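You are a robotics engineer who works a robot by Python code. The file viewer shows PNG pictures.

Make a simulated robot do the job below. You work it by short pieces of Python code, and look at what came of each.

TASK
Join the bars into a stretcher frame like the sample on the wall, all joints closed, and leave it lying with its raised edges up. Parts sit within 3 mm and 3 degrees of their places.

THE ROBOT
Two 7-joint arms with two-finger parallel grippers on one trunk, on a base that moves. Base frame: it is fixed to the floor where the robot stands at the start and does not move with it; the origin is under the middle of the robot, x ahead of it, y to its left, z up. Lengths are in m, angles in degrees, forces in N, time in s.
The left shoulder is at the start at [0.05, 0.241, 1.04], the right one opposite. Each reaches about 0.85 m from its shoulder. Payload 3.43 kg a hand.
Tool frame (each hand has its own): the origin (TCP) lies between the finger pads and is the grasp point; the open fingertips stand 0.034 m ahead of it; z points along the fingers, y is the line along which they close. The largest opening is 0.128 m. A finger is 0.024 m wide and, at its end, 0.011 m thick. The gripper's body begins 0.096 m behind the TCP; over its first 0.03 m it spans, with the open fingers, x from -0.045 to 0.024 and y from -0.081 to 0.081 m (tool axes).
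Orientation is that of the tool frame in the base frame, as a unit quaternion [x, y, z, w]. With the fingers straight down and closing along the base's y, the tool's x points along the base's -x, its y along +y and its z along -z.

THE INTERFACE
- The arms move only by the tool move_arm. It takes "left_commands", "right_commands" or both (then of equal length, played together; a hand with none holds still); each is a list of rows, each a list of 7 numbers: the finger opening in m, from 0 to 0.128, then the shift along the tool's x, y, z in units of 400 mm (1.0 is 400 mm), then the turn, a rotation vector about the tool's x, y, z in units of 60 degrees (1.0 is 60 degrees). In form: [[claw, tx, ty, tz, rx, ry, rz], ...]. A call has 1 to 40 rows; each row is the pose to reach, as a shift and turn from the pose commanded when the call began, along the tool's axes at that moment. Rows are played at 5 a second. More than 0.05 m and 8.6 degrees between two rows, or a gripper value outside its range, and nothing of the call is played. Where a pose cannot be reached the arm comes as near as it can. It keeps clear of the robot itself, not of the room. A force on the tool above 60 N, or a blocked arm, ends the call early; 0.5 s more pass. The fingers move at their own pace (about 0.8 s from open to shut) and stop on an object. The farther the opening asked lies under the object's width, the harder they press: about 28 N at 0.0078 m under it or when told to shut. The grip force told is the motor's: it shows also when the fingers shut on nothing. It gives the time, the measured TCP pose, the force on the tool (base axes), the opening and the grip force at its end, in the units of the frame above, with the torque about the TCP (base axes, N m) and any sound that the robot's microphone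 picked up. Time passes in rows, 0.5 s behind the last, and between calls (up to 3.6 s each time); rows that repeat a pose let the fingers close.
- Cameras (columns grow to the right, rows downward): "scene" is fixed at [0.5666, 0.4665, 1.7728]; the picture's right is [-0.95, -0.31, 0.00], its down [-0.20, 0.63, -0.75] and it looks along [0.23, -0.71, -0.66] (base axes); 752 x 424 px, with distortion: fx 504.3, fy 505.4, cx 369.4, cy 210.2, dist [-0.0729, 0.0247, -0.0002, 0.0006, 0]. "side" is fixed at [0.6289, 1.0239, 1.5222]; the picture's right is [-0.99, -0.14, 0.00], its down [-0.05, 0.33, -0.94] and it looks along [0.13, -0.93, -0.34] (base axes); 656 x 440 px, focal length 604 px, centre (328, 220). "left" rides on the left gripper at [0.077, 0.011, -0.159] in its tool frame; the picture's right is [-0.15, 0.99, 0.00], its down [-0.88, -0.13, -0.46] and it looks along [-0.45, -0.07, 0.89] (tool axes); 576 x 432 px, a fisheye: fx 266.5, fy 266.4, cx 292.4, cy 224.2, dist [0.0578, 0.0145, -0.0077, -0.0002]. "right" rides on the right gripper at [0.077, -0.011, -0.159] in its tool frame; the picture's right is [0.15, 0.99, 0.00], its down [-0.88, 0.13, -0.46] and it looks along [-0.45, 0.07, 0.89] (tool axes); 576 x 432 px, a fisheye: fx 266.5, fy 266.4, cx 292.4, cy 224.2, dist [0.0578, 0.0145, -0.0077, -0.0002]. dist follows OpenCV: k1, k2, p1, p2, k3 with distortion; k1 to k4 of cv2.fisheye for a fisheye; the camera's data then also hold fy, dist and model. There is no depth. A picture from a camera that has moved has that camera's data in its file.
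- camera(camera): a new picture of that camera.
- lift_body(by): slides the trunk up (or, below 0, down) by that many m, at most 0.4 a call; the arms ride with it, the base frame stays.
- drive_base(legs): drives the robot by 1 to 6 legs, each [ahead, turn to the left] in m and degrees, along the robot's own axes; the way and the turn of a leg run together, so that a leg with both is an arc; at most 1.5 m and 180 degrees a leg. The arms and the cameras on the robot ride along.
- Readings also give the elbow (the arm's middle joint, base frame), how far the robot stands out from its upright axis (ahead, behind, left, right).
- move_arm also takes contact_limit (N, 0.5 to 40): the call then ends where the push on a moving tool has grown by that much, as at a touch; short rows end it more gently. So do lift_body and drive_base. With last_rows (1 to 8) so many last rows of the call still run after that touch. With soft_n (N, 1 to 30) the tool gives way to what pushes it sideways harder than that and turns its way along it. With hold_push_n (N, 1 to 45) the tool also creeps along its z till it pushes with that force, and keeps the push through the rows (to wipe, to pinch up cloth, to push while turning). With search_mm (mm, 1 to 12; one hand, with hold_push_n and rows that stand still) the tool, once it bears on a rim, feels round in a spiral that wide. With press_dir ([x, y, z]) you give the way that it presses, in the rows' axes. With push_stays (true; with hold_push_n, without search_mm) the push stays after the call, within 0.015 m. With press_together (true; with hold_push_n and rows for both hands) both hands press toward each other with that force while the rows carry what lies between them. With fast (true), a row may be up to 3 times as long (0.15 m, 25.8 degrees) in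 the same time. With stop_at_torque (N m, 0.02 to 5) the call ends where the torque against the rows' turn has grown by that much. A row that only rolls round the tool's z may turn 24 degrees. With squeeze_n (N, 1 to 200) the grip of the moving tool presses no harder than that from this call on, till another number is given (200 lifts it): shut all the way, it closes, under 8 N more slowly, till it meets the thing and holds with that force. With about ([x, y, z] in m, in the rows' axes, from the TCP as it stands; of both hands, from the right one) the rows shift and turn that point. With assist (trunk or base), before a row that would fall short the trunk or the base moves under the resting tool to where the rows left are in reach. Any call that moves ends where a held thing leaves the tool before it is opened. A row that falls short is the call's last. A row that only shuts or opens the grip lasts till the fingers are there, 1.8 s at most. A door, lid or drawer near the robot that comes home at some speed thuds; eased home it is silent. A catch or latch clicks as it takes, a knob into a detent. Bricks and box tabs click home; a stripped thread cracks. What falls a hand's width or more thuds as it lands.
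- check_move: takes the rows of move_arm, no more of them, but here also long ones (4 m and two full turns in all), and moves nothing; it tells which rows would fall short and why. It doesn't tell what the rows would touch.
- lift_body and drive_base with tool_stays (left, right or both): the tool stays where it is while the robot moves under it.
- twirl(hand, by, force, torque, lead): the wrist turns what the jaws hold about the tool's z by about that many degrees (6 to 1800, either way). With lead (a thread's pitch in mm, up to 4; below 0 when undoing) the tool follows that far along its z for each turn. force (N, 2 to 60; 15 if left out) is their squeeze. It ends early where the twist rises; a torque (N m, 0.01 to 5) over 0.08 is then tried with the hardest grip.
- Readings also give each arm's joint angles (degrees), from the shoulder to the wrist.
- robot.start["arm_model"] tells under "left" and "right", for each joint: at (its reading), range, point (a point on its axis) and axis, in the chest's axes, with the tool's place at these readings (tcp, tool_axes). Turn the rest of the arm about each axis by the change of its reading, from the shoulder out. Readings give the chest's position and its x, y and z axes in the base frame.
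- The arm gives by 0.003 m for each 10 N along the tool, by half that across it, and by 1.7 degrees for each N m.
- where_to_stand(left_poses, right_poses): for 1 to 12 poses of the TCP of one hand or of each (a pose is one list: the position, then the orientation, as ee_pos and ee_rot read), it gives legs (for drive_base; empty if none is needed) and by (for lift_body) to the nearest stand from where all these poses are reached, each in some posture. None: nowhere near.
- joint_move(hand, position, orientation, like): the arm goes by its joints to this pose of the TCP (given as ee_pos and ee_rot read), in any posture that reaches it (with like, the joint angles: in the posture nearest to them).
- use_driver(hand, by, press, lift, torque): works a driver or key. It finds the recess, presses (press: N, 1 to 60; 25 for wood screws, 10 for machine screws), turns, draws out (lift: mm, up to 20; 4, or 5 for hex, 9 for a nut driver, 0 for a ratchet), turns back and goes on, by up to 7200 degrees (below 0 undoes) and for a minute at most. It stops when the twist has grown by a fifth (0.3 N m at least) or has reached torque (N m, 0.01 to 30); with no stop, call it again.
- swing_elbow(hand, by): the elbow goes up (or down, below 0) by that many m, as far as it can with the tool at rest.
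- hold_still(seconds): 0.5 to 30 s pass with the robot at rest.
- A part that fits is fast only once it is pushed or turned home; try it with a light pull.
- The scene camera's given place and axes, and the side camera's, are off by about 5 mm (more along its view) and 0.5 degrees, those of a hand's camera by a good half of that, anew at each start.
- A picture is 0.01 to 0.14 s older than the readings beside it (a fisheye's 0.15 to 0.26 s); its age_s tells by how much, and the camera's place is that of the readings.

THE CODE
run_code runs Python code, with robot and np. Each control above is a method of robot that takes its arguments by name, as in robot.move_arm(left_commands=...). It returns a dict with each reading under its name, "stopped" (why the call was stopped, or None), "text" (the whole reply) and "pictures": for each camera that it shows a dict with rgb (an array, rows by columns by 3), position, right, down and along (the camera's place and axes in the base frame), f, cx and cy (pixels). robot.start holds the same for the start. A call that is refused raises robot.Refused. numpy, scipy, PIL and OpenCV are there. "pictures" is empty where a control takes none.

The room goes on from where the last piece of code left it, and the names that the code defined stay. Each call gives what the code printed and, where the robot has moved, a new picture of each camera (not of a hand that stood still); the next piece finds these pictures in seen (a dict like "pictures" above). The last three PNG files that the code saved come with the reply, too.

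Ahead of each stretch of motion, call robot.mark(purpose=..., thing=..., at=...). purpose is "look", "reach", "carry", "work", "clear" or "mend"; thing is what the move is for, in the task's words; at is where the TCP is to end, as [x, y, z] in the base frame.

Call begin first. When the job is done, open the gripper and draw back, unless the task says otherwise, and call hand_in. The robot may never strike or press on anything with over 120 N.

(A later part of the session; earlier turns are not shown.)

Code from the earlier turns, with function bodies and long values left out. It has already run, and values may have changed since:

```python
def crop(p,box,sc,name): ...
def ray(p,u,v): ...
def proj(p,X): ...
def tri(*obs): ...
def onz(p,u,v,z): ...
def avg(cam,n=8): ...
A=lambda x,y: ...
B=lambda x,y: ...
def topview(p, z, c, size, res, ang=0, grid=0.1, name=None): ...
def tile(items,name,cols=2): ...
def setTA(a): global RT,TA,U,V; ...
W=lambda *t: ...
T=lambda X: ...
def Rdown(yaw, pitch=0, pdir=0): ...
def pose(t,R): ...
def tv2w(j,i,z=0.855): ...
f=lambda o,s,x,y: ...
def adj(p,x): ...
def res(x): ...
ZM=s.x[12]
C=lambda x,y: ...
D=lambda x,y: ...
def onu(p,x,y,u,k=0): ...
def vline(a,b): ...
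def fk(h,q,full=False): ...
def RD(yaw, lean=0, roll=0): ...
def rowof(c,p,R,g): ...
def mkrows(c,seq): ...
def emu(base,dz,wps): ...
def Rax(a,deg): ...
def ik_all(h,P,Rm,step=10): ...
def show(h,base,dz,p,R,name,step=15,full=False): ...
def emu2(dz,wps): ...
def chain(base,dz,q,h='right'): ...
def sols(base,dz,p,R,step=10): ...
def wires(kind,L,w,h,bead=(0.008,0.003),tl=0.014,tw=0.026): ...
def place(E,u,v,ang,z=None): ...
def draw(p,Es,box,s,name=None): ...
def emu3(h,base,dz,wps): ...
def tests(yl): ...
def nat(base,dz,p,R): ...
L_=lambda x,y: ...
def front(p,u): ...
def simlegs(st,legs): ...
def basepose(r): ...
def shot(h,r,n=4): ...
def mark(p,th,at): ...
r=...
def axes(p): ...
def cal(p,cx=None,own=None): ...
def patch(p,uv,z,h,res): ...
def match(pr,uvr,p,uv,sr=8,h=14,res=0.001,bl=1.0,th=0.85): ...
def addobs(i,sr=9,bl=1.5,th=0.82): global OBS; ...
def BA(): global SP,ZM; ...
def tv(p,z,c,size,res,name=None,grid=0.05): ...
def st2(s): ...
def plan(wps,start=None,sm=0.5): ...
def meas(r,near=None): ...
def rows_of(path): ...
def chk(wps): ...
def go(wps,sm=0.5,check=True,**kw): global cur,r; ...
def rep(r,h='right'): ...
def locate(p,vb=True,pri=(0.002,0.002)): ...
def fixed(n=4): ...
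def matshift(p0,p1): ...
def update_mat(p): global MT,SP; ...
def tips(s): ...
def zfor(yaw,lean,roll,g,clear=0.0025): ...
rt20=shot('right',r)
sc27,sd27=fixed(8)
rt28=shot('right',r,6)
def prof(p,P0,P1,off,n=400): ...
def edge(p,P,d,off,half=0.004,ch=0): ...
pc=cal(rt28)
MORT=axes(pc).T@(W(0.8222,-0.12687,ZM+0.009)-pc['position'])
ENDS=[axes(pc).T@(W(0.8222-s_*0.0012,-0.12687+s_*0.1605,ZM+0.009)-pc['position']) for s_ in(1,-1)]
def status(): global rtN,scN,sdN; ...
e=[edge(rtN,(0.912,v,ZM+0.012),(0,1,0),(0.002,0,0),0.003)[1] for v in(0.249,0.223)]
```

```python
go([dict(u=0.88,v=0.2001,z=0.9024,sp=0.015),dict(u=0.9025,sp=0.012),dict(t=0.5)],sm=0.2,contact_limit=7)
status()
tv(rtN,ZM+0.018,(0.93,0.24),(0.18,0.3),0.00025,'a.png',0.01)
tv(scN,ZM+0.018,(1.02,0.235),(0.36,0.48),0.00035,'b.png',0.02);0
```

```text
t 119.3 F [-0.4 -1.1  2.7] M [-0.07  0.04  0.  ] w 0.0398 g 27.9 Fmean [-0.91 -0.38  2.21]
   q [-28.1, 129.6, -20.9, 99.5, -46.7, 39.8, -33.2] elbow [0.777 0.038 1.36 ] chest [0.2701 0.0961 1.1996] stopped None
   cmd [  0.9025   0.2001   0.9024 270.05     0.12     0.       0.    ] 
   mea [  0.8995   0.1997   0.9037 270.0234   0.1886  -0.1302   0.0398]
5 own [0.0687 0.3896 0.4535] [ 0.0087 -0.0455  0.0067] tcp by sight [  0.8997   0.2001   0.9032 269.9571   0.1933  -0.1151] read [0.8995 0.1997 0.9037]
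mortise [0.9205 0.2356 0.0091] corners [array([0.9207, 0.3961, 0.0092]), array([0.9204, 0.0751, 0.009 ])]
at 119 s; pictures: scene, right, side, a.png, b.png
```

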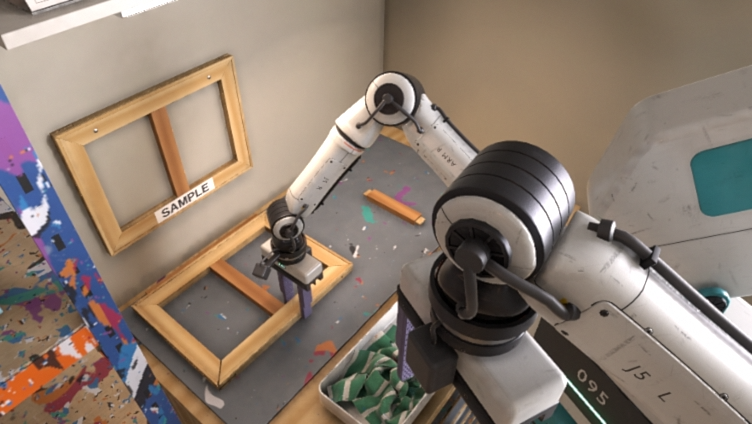

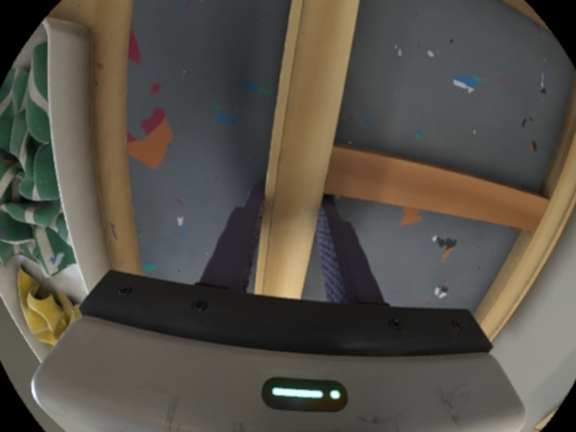

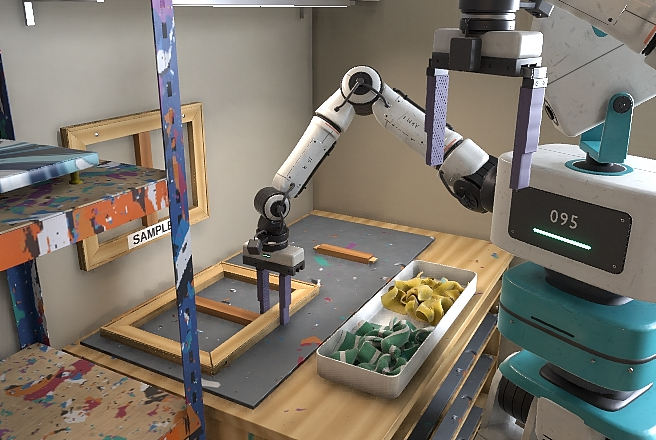

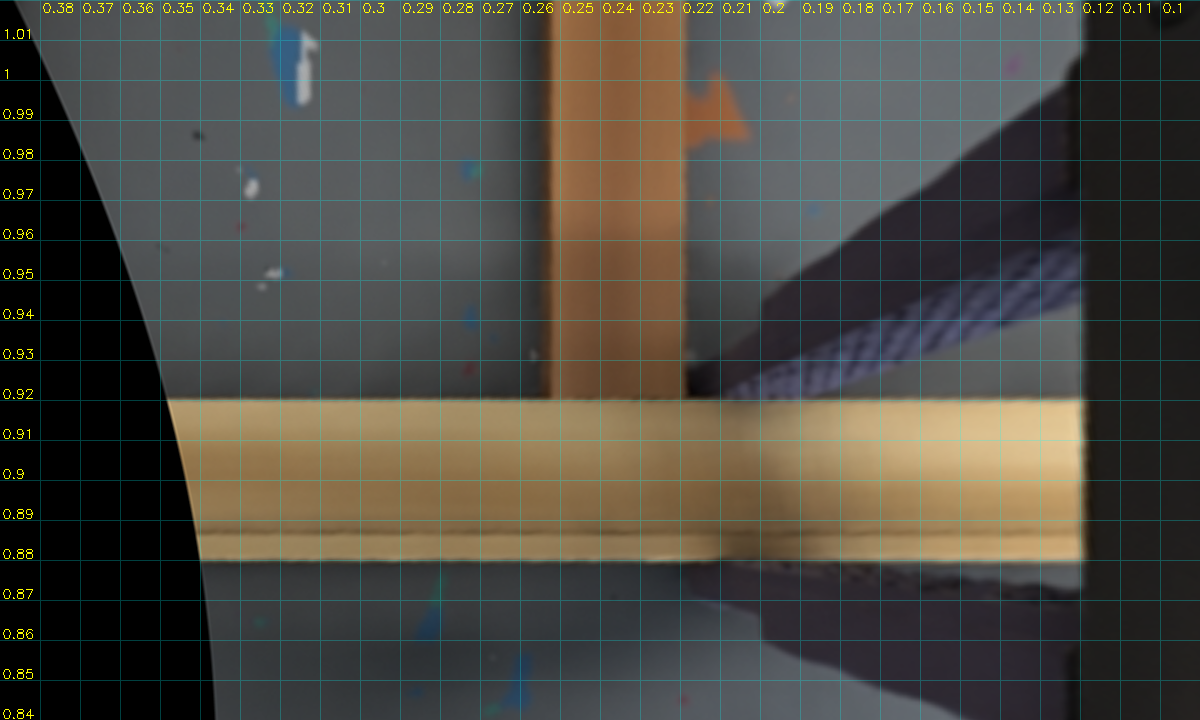

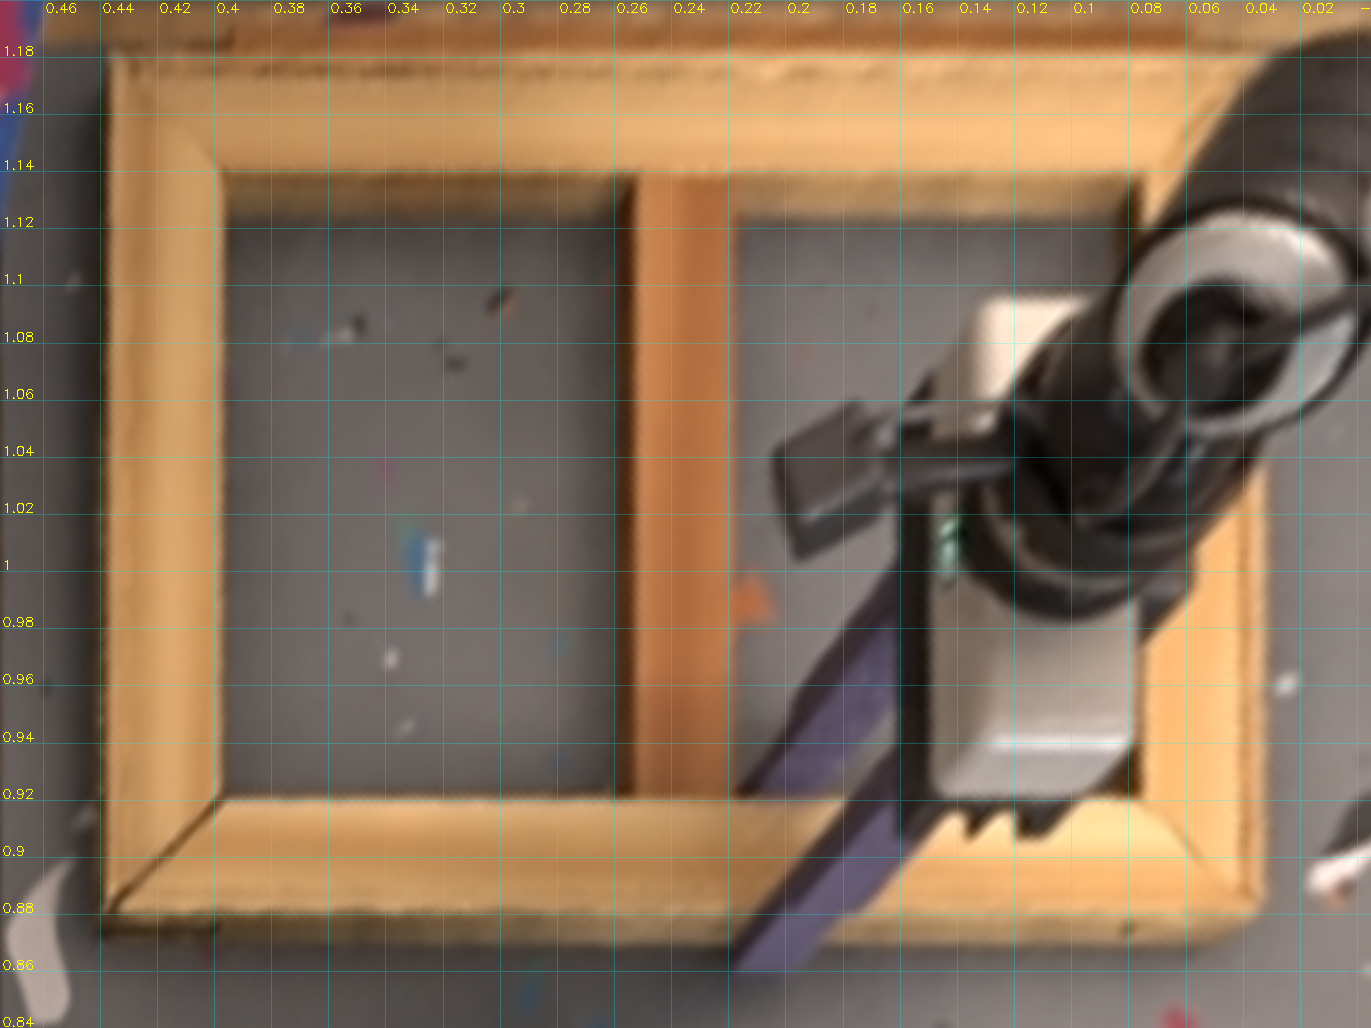

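```python
go([dict(u=0.9075,v=0.2003,z=0.902,sp=0.007),dict(t=0.6)],sm=0.1);print([k for k in r if 'sound' in k or 'hear' in k])
status()
tv(scN,ZM+0.018,(1.02,0.235),(0.36,0.48),0.00035,'b.png',0.02);print(np.median(matshift(sc27,scN),0))
```

```text
t 121.0 F [-8.  -2.   3.5] M [0.02 0.04 0.03] w 0.0398 g 27.9 Fmean [-7.83 -2.2   3.51]
   q [-28.3, 129.1, -20.5, 98.9, -46.5, 40.5, -33.7] elbow [0.775 0.04  1.358] chest [0.267  0.0974 1.1995] stopped None
   cmd [  0.9075   0.2003   0.902  270.05     0.12     0.       0.    ] 
   mea [  0.8998   0.1997   0.9038 270.0238   0.1302   0.1886   0.0398]
[]
5 own [-0.0883 -0.5668  1.1486] [ 0.0037  0.0331 -0.0895] tcp by sight [  0.9      0.2002   0.9033 269.9821   0.1219   0.2176] read [0.8998 0.1997 0.9038]
mortise [0.9207 0.2357 0.0091] corners [array([0.9207, 0.3962, 0.009 ]), array([0.9206, 0.0752, 0.0091])]
[ 0.997   0.2403  0.037  -0.0168]
at 121 s; pictures: scene, side, b.png
```

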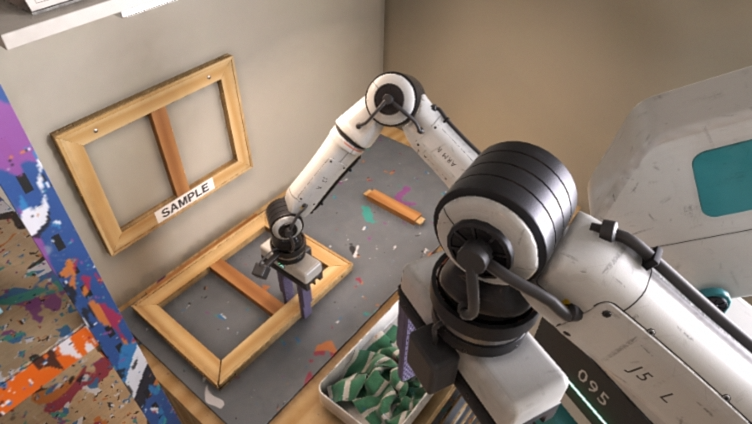

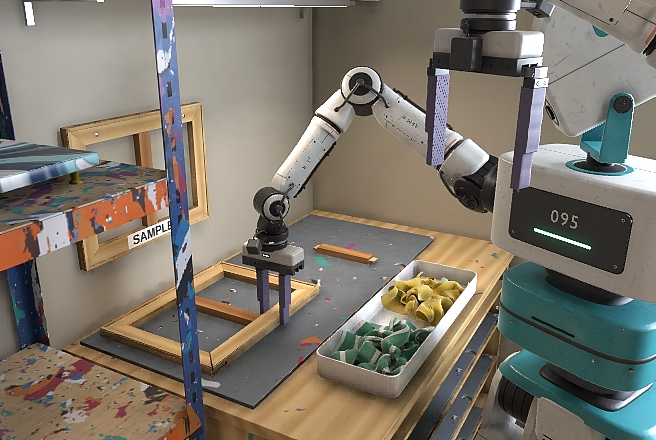

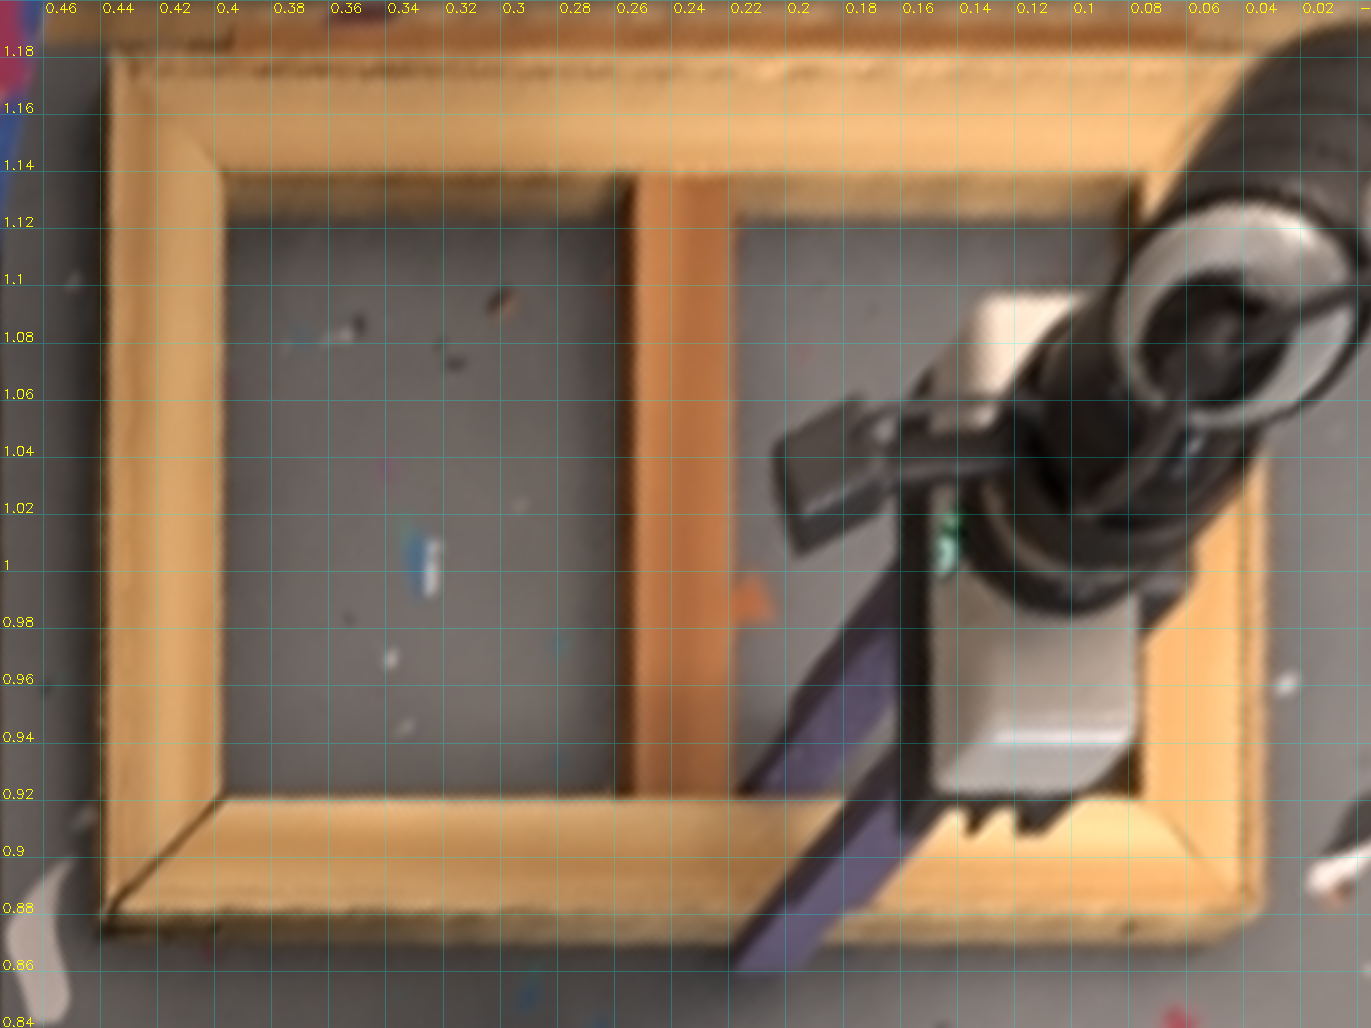

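```python
mark('clear','second long bar',(0.901,0.2,0.955))
go([dict(u=0.9015,z=0.903,t=0.4),dict(t=0.2),dict(g=0.058,t=0.2)],sm=0)
mark('reach','left short bar',(1.0,0.416,0.905))
go([dict(u=0.9005,z=0.955,sp=0.1),dict(u=0.993,v=0.4155,z=0.958,yaw=179.8,lean=8,g=0.058)])
rt30=shot('right',r,6);locate(rt30);sc30,sd30=fixed(6)
tv(rt30,ZM+0.018,(1.03,0.235),(0.36,0.48),0.0003,'a.png',0.02)
tv(sc30,ZM+0.018,(1.02,0.235),(0.36,0.48),0.00035,'b.png',0.02)
for u_ in (0.93,0.97,1.05,1.12): print(u_,edge(rt30,(u_,0.397,ZM+0.018),(0,1,0),(0.004,0,0),0.003)[1])
```

```text
t 122.3 F [ 0.3  0.2 -0.6] M [ 0.02  0.02 -0.01] w 0.0577 g 0.1 Fmean [-0.07 -0.37  0.07]
   q [-28.1, 129.7, -20.7, 99.7, -46.8, 39.8, -33.0] elbow [0.773 0.036 1.357] chest [0.2698 0.0969 1.1996] stopped None
   cmd [  0.9015   0.2003   0.903  270.05     0.12     0.       0.058 ] 
   mea [  0.9001   0.2008   0.9028 270.0234   0.1235  -0.2245   0.0577]
t 129.1 F [-0.5  0.1  0.3] M [0.02 0.01 0.  ] w 0.0577 g 0.1 Fmean None
   q [77.3, 44.1, -58.7, 42.7, -119.4, 93.8, 59.2] elbow [0.791 0.167 1.159] chest [0.2698 0.098  1.2004] stopped None
   cmd [  0.993    0.4155   0.958  179.8      8.       0.       0.058 ] 
   mea [  0.9906   0.4151   0.9597 179.9104   7.7652   0.2656   0.0577]
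8 own [-0.3065 -1.05    0.7617] [-0.0351  0.0421 -0.0432] tcp by sight [  0.9884   0.4159   0.9597 179.814    7.717    0.1775] read [0.9906 0.4151 0.9597]
0.93 0.3976255226966434
0.97 0.3976855872867342
1.05 0.3972469871300605
1.12 0.3969060285972997
at 129 s; pictures: scene, right, side, a.png, b.png
```

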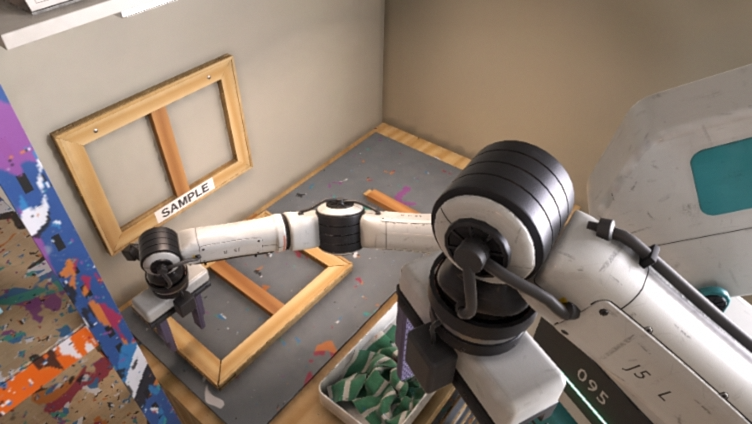

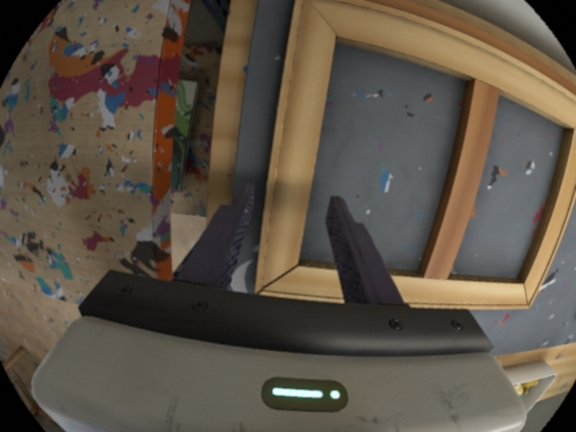

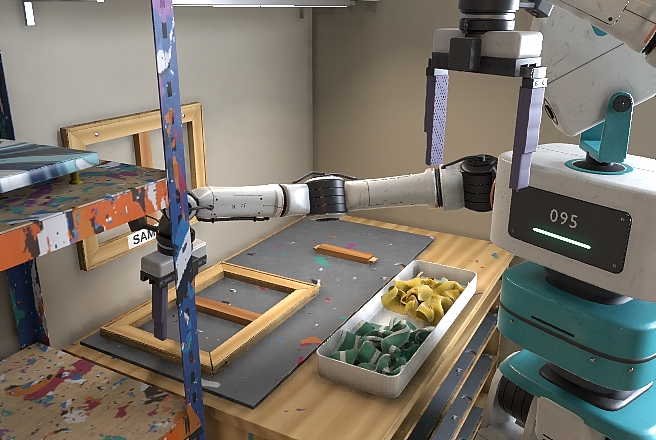

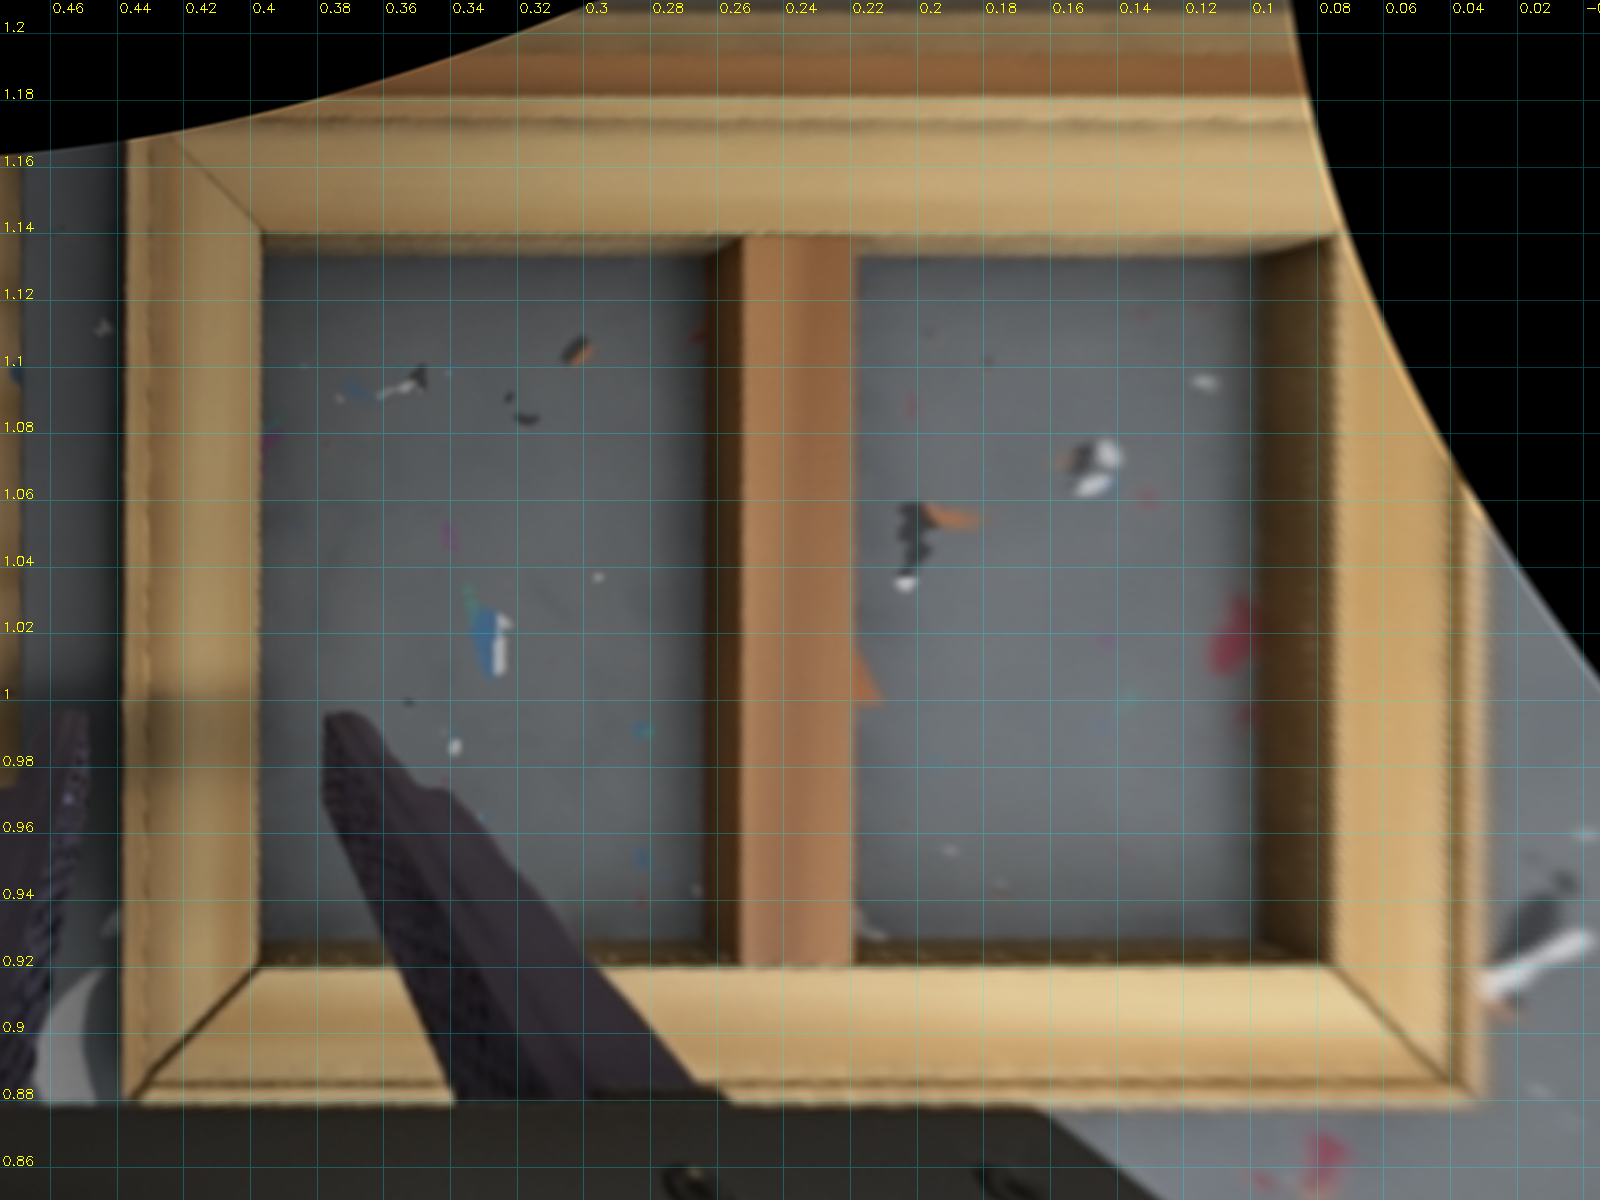

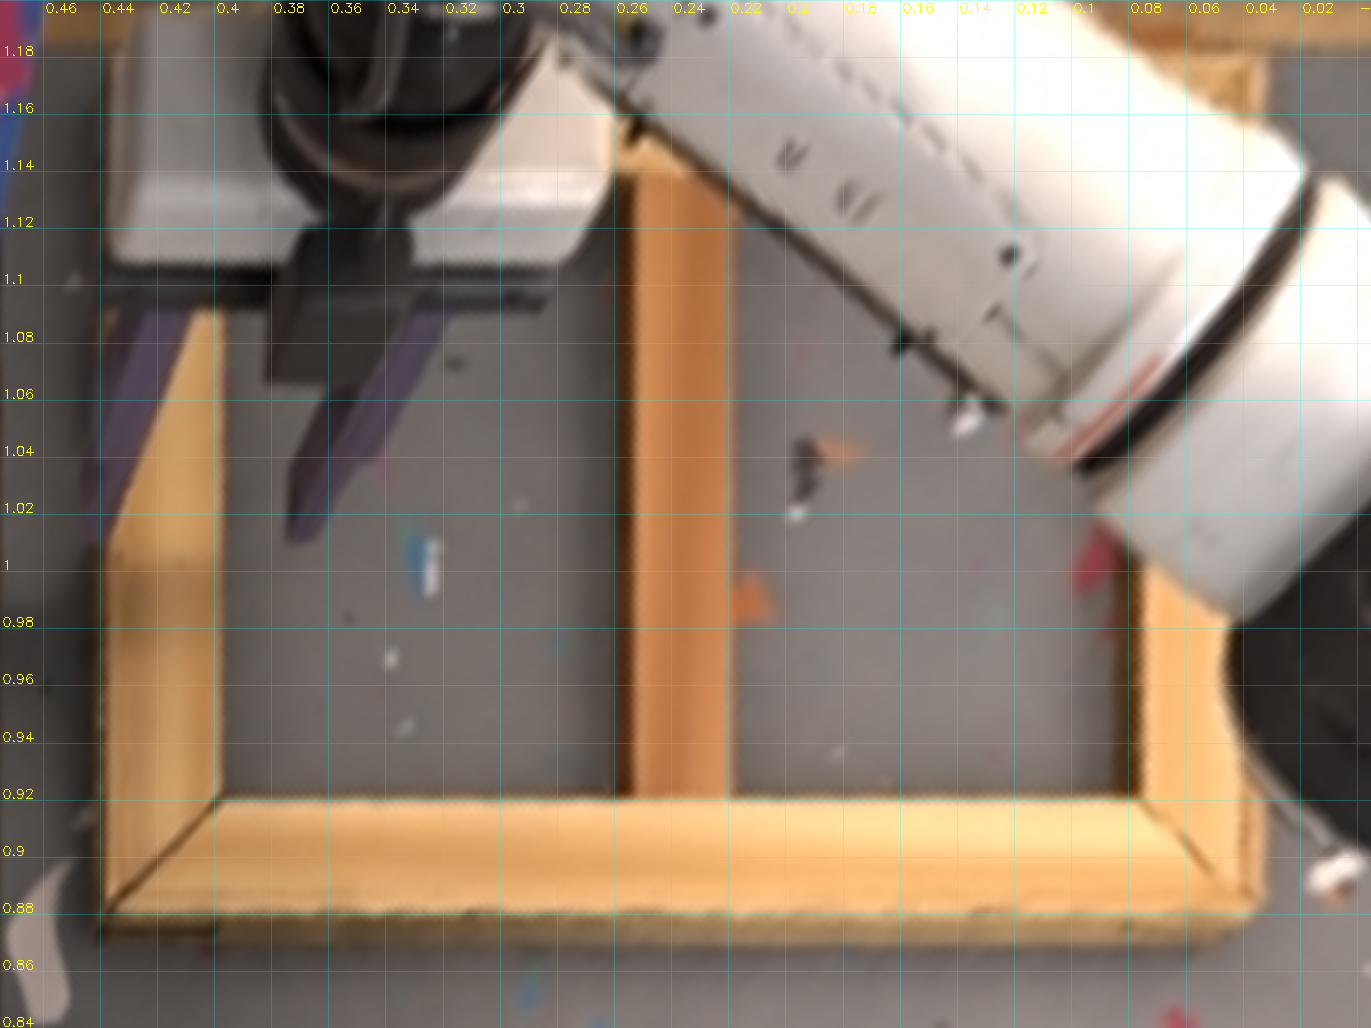

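```python
go([dict(u=0.995,v=0.4155,z=0.9055,yaw=179.8,sp=0.06),dict(t=0.3)],sm=0.4)
rt31=shot('right',r,6);e31=locate(rt31)
for u_ in (0.93,0.96,1.05,1.12): print(u_,edge(rt31,(u_,0.397,ZM+0.018),(0,1,0),(0.004,0,0),0.003)[1])
for u_ in (0.965,1.06,1.12): print('earlier hold',u_,edge(rt20,(u_,0.397,ZM+0.018),(0,1,0),(0.004,0,0),0.003)[1])
locate(dict(rt20))
tv(rt31,ZM+0.018,(1.02,0.39),(0.28,0.16),0.00025,'a.png',0.02);0
```

```text
t 130.8 F [0.8 0.2 1.3] M [ 0.03 -0.01  0.  ] w 0.0577 g 0.1 Fmean None
   q [72.6, 42.7, -59.1, 39.3, -119.1, 87.4, 58.2] elbow [0.784 0.167 1.139] chest [0.2698 0.0979 1.2004] stopped None
   cmd [  0.995    0.4155   0.9055 179.8      8.       0.       0.058 ] 
   mea [  0.9928   0.4148   0.9069 179.9104   7.7652   0.2656   0.0577]
3 own [-0.4025 -0.9649  0.5116] [-0.0197  0.0538  0.0535] tcp by sight [  0.9921   0.4162   0.9062 179.9951   7.8611   0.2416] read [0.9928 0.4148 0.9069]
0.93 0.3976059907216495
0.96 0.3976420514182289
1.05 0.3972261725358192
1.12 0.3969669008269047
earlier hold 0.965 0.3975215278728774
earlier hold 1.06 0.397151951753873
earlier hold 1.12 0.3969670314064279
6 own [-0.8628  0.189   0.1355] [-0.0067  0.0324  0.0109] tcp by sight [  1.0203   0.418    0.9059 179.7086  13.0861   0.0905] read [1.0228 0.4171 0.9049]
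at 131 s; pictures: scene, right, side, a.png
```

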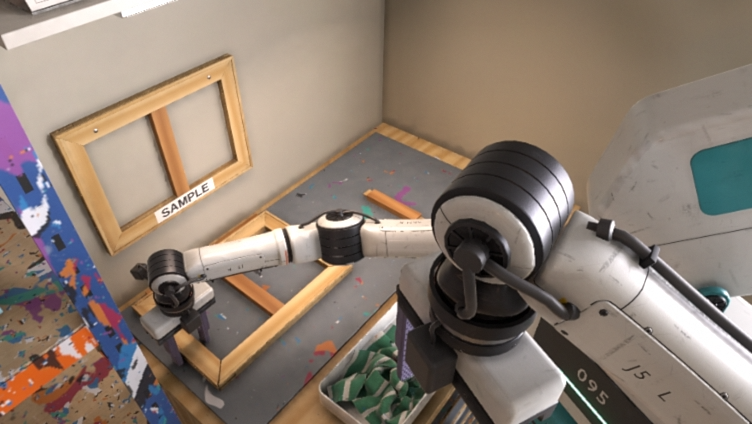

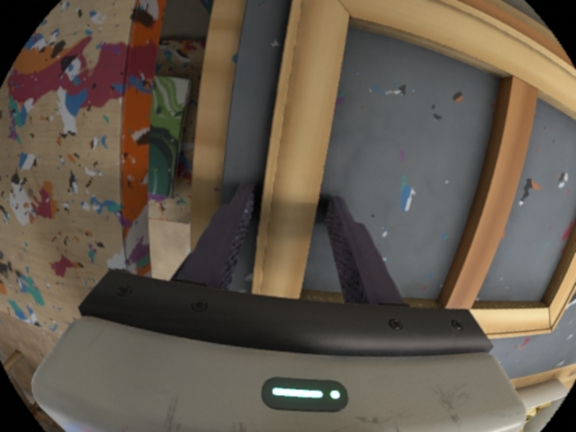

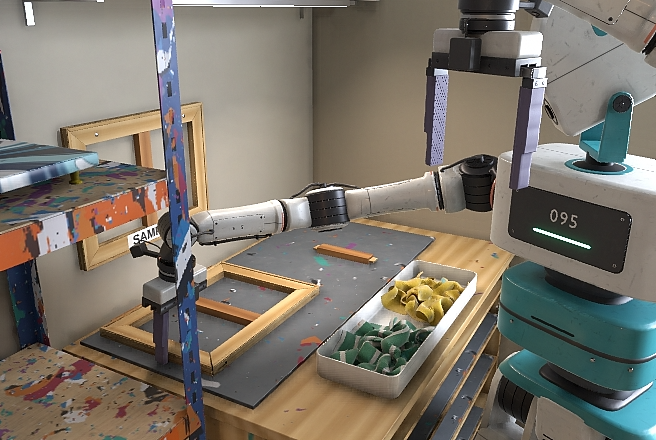

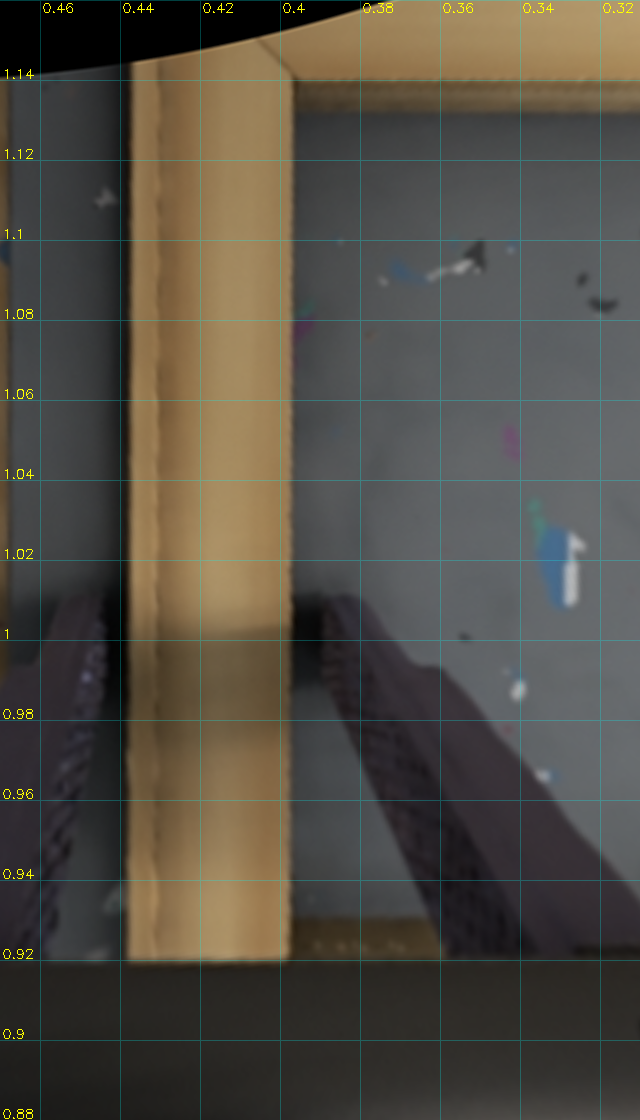

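```python
mark('work','left short bar',(0.995,0.416,0.9055))
go([dict(v=0.416,yaw=179.95,g=0.046,t=0.4),dict(t=0.4),dict(g=0.0,t=0.2)],sm=0,squeeze_n=6)
rt32=shot('right',r,6);locate(rt32);sc32,sd32=fixed(6)
for u_ in (0.93,0.96,1.05,1.12): print(u_,edge(rt32,(u_,0.396,ZM+0.018),(0,1,0),(0.004,0,0),0.003)[1])
tv(rt32,ZM+0.018,(1.03,0.235),(0.36,0.48),0.00035,'a.png',0.02)
tile([(sc30,(195,345,255,395),9),(sc32,(195,345,255,395),9),(sc30,(305,240,365,290),9),(sc32,(305,240,365,290),9)],'b.png')
```

```text
t 133.2 F [ 1.  -0.4  0.5] M [-0.01 -0.04 -0.03] w 0.04 g 5.6 Fmean [ 0.08 -0.   -0.05]
   q [72.8, 42.3, -59.2, 38.7, -119.2, 87.3, 58.0] elbow [0.784 0.17  1.139] chest [0.2698 0.098  1.2004] stopped None
   cmd [  0.995    0.416    0.9055 179.95     8.       0.       0.    ] 
   mea [  0.9938   0.4167   0.907  179.9104   7.7652   0.2656   0.04  ]
4 own [-0.2147  0.0225 -0.4782] [-0.004   0.0661  0.1341] tcp by sight [  0.9921   0.4173   0.9058 179.9947   7.848    0.1788] read [0.9938 0.4167 0.907 ]
0.93 0.3966271812812611
0.96 0.39667115493568633
1.05 0.39677095072155594
1.12 0.3967624887348915
at 133 s; pictures: scene, right, side, a.png, b.png
```

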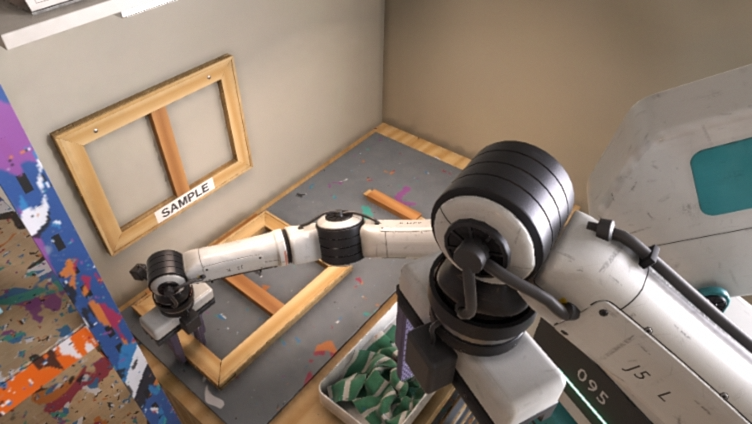

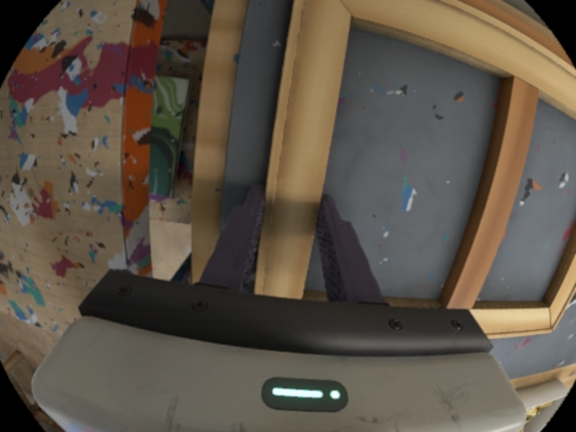

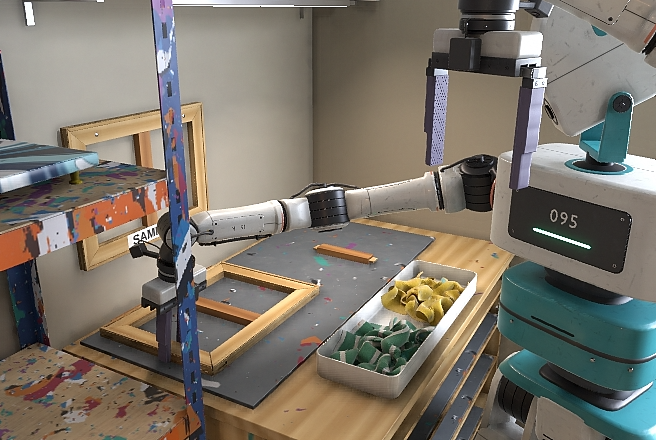

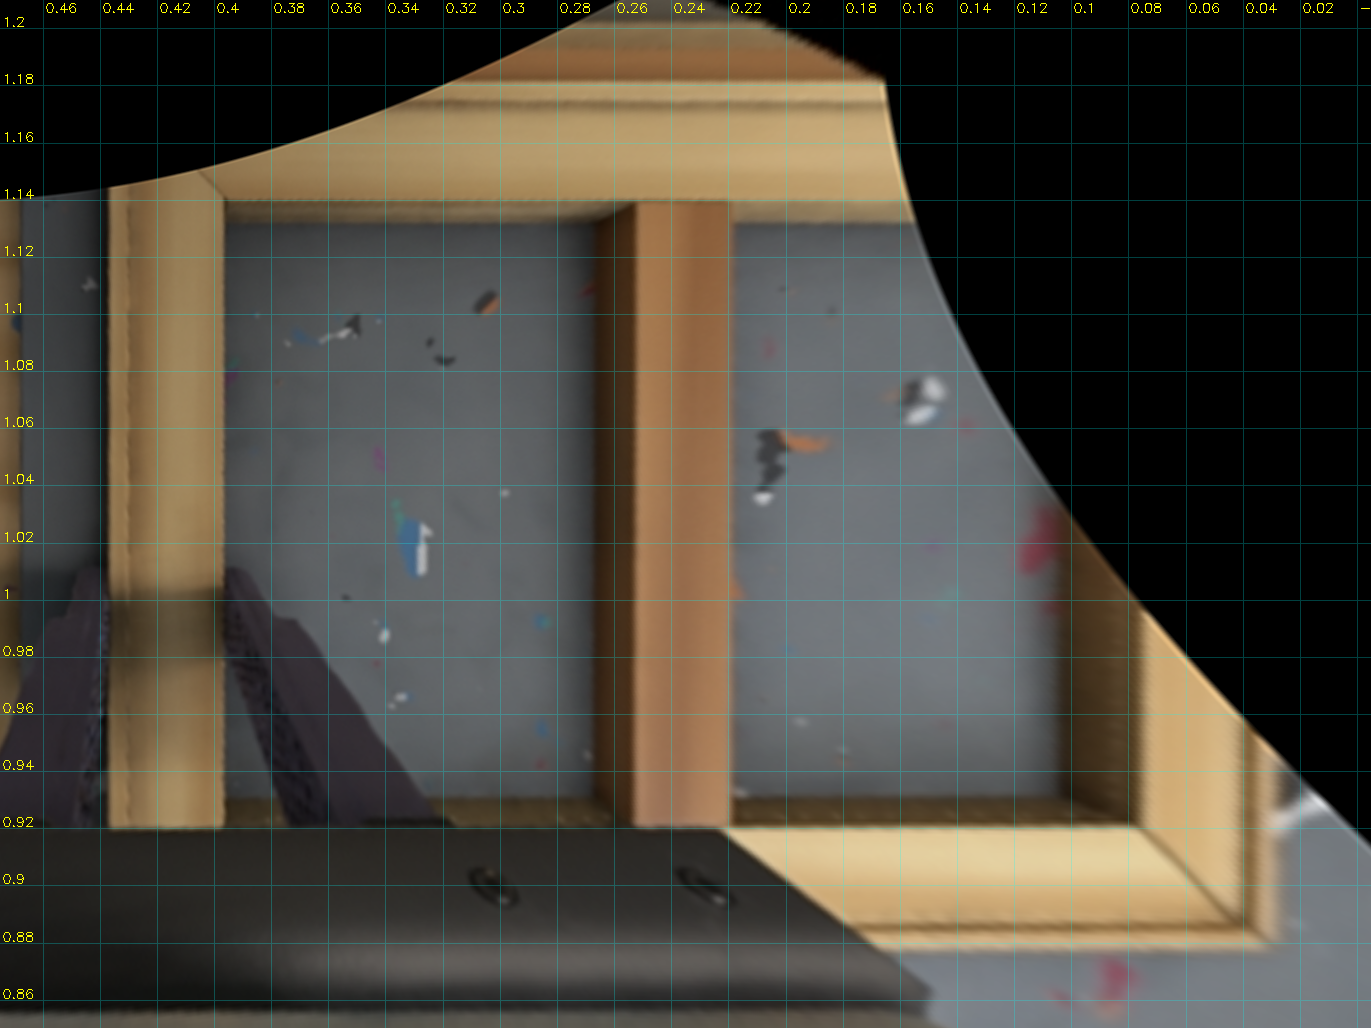

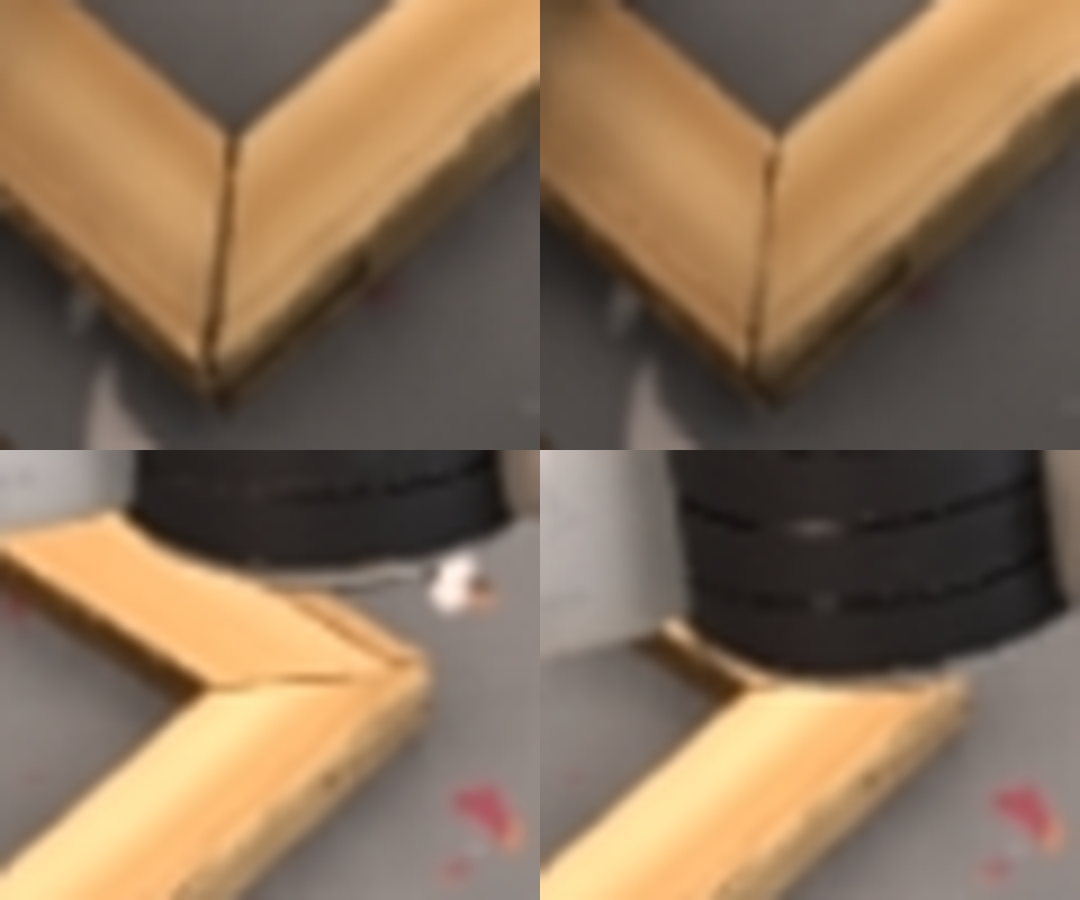

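```python
go([dict(u=0.9945,v=0.4148,t=0.4),dict(t=0.3)],sm=0)
rt33=shot('right',r,6);locate(rt33);sc33,sd33=fixed(6)
for u_ in (0.93,0.96,1.05,1.12): print(u_,edge(rt33,(u_,0.396,ZM+0.018),(0,1,0),(0.004,0,0),0.003)[1])
tv(rt33,ZM+0.018,(1.03,0.235),(0.36,0.48),0.00035,'a.png',0.02)
tile([(sc32,(195,345,255,395),9),(sc33,(195,345,255,395),9)],'b.png')
```

```text
t 134.1 F [0.4 2.2 2. ] M [ 0.04 -0.01  0.08] w 0.0401 g 5.8 Fmean None
   q [72.5, 42.7, -59.1, 39.3, -119.1, 87.3, 58.1] elbow [0.787 0.17  1.136] chest [0.2696 0.0981 1.2004] stopped None
   cmd [  0.9945   0.4148   0.9055 179.95     8.       0.       0.    ] 
   mea [  0.992    0.4134   0.9059 180.0228   7.7669   0.258    0.0401]
4 own [-0.1982 -0.0949 -0.0779] [-0.0105  0.0379  0.0541] tcp by sight [  0.9921   0.4165   0.9059 180.1175   7.789    0.2648] read [0.992  0.4134 0.9059]
0.93 0.3957091113840818
0.96 0.3958682212461807
1.05 0.3961617111671925
1.12 0.3964001950654727
at 134 s; pictures: scene, side, a.png, b.png
```

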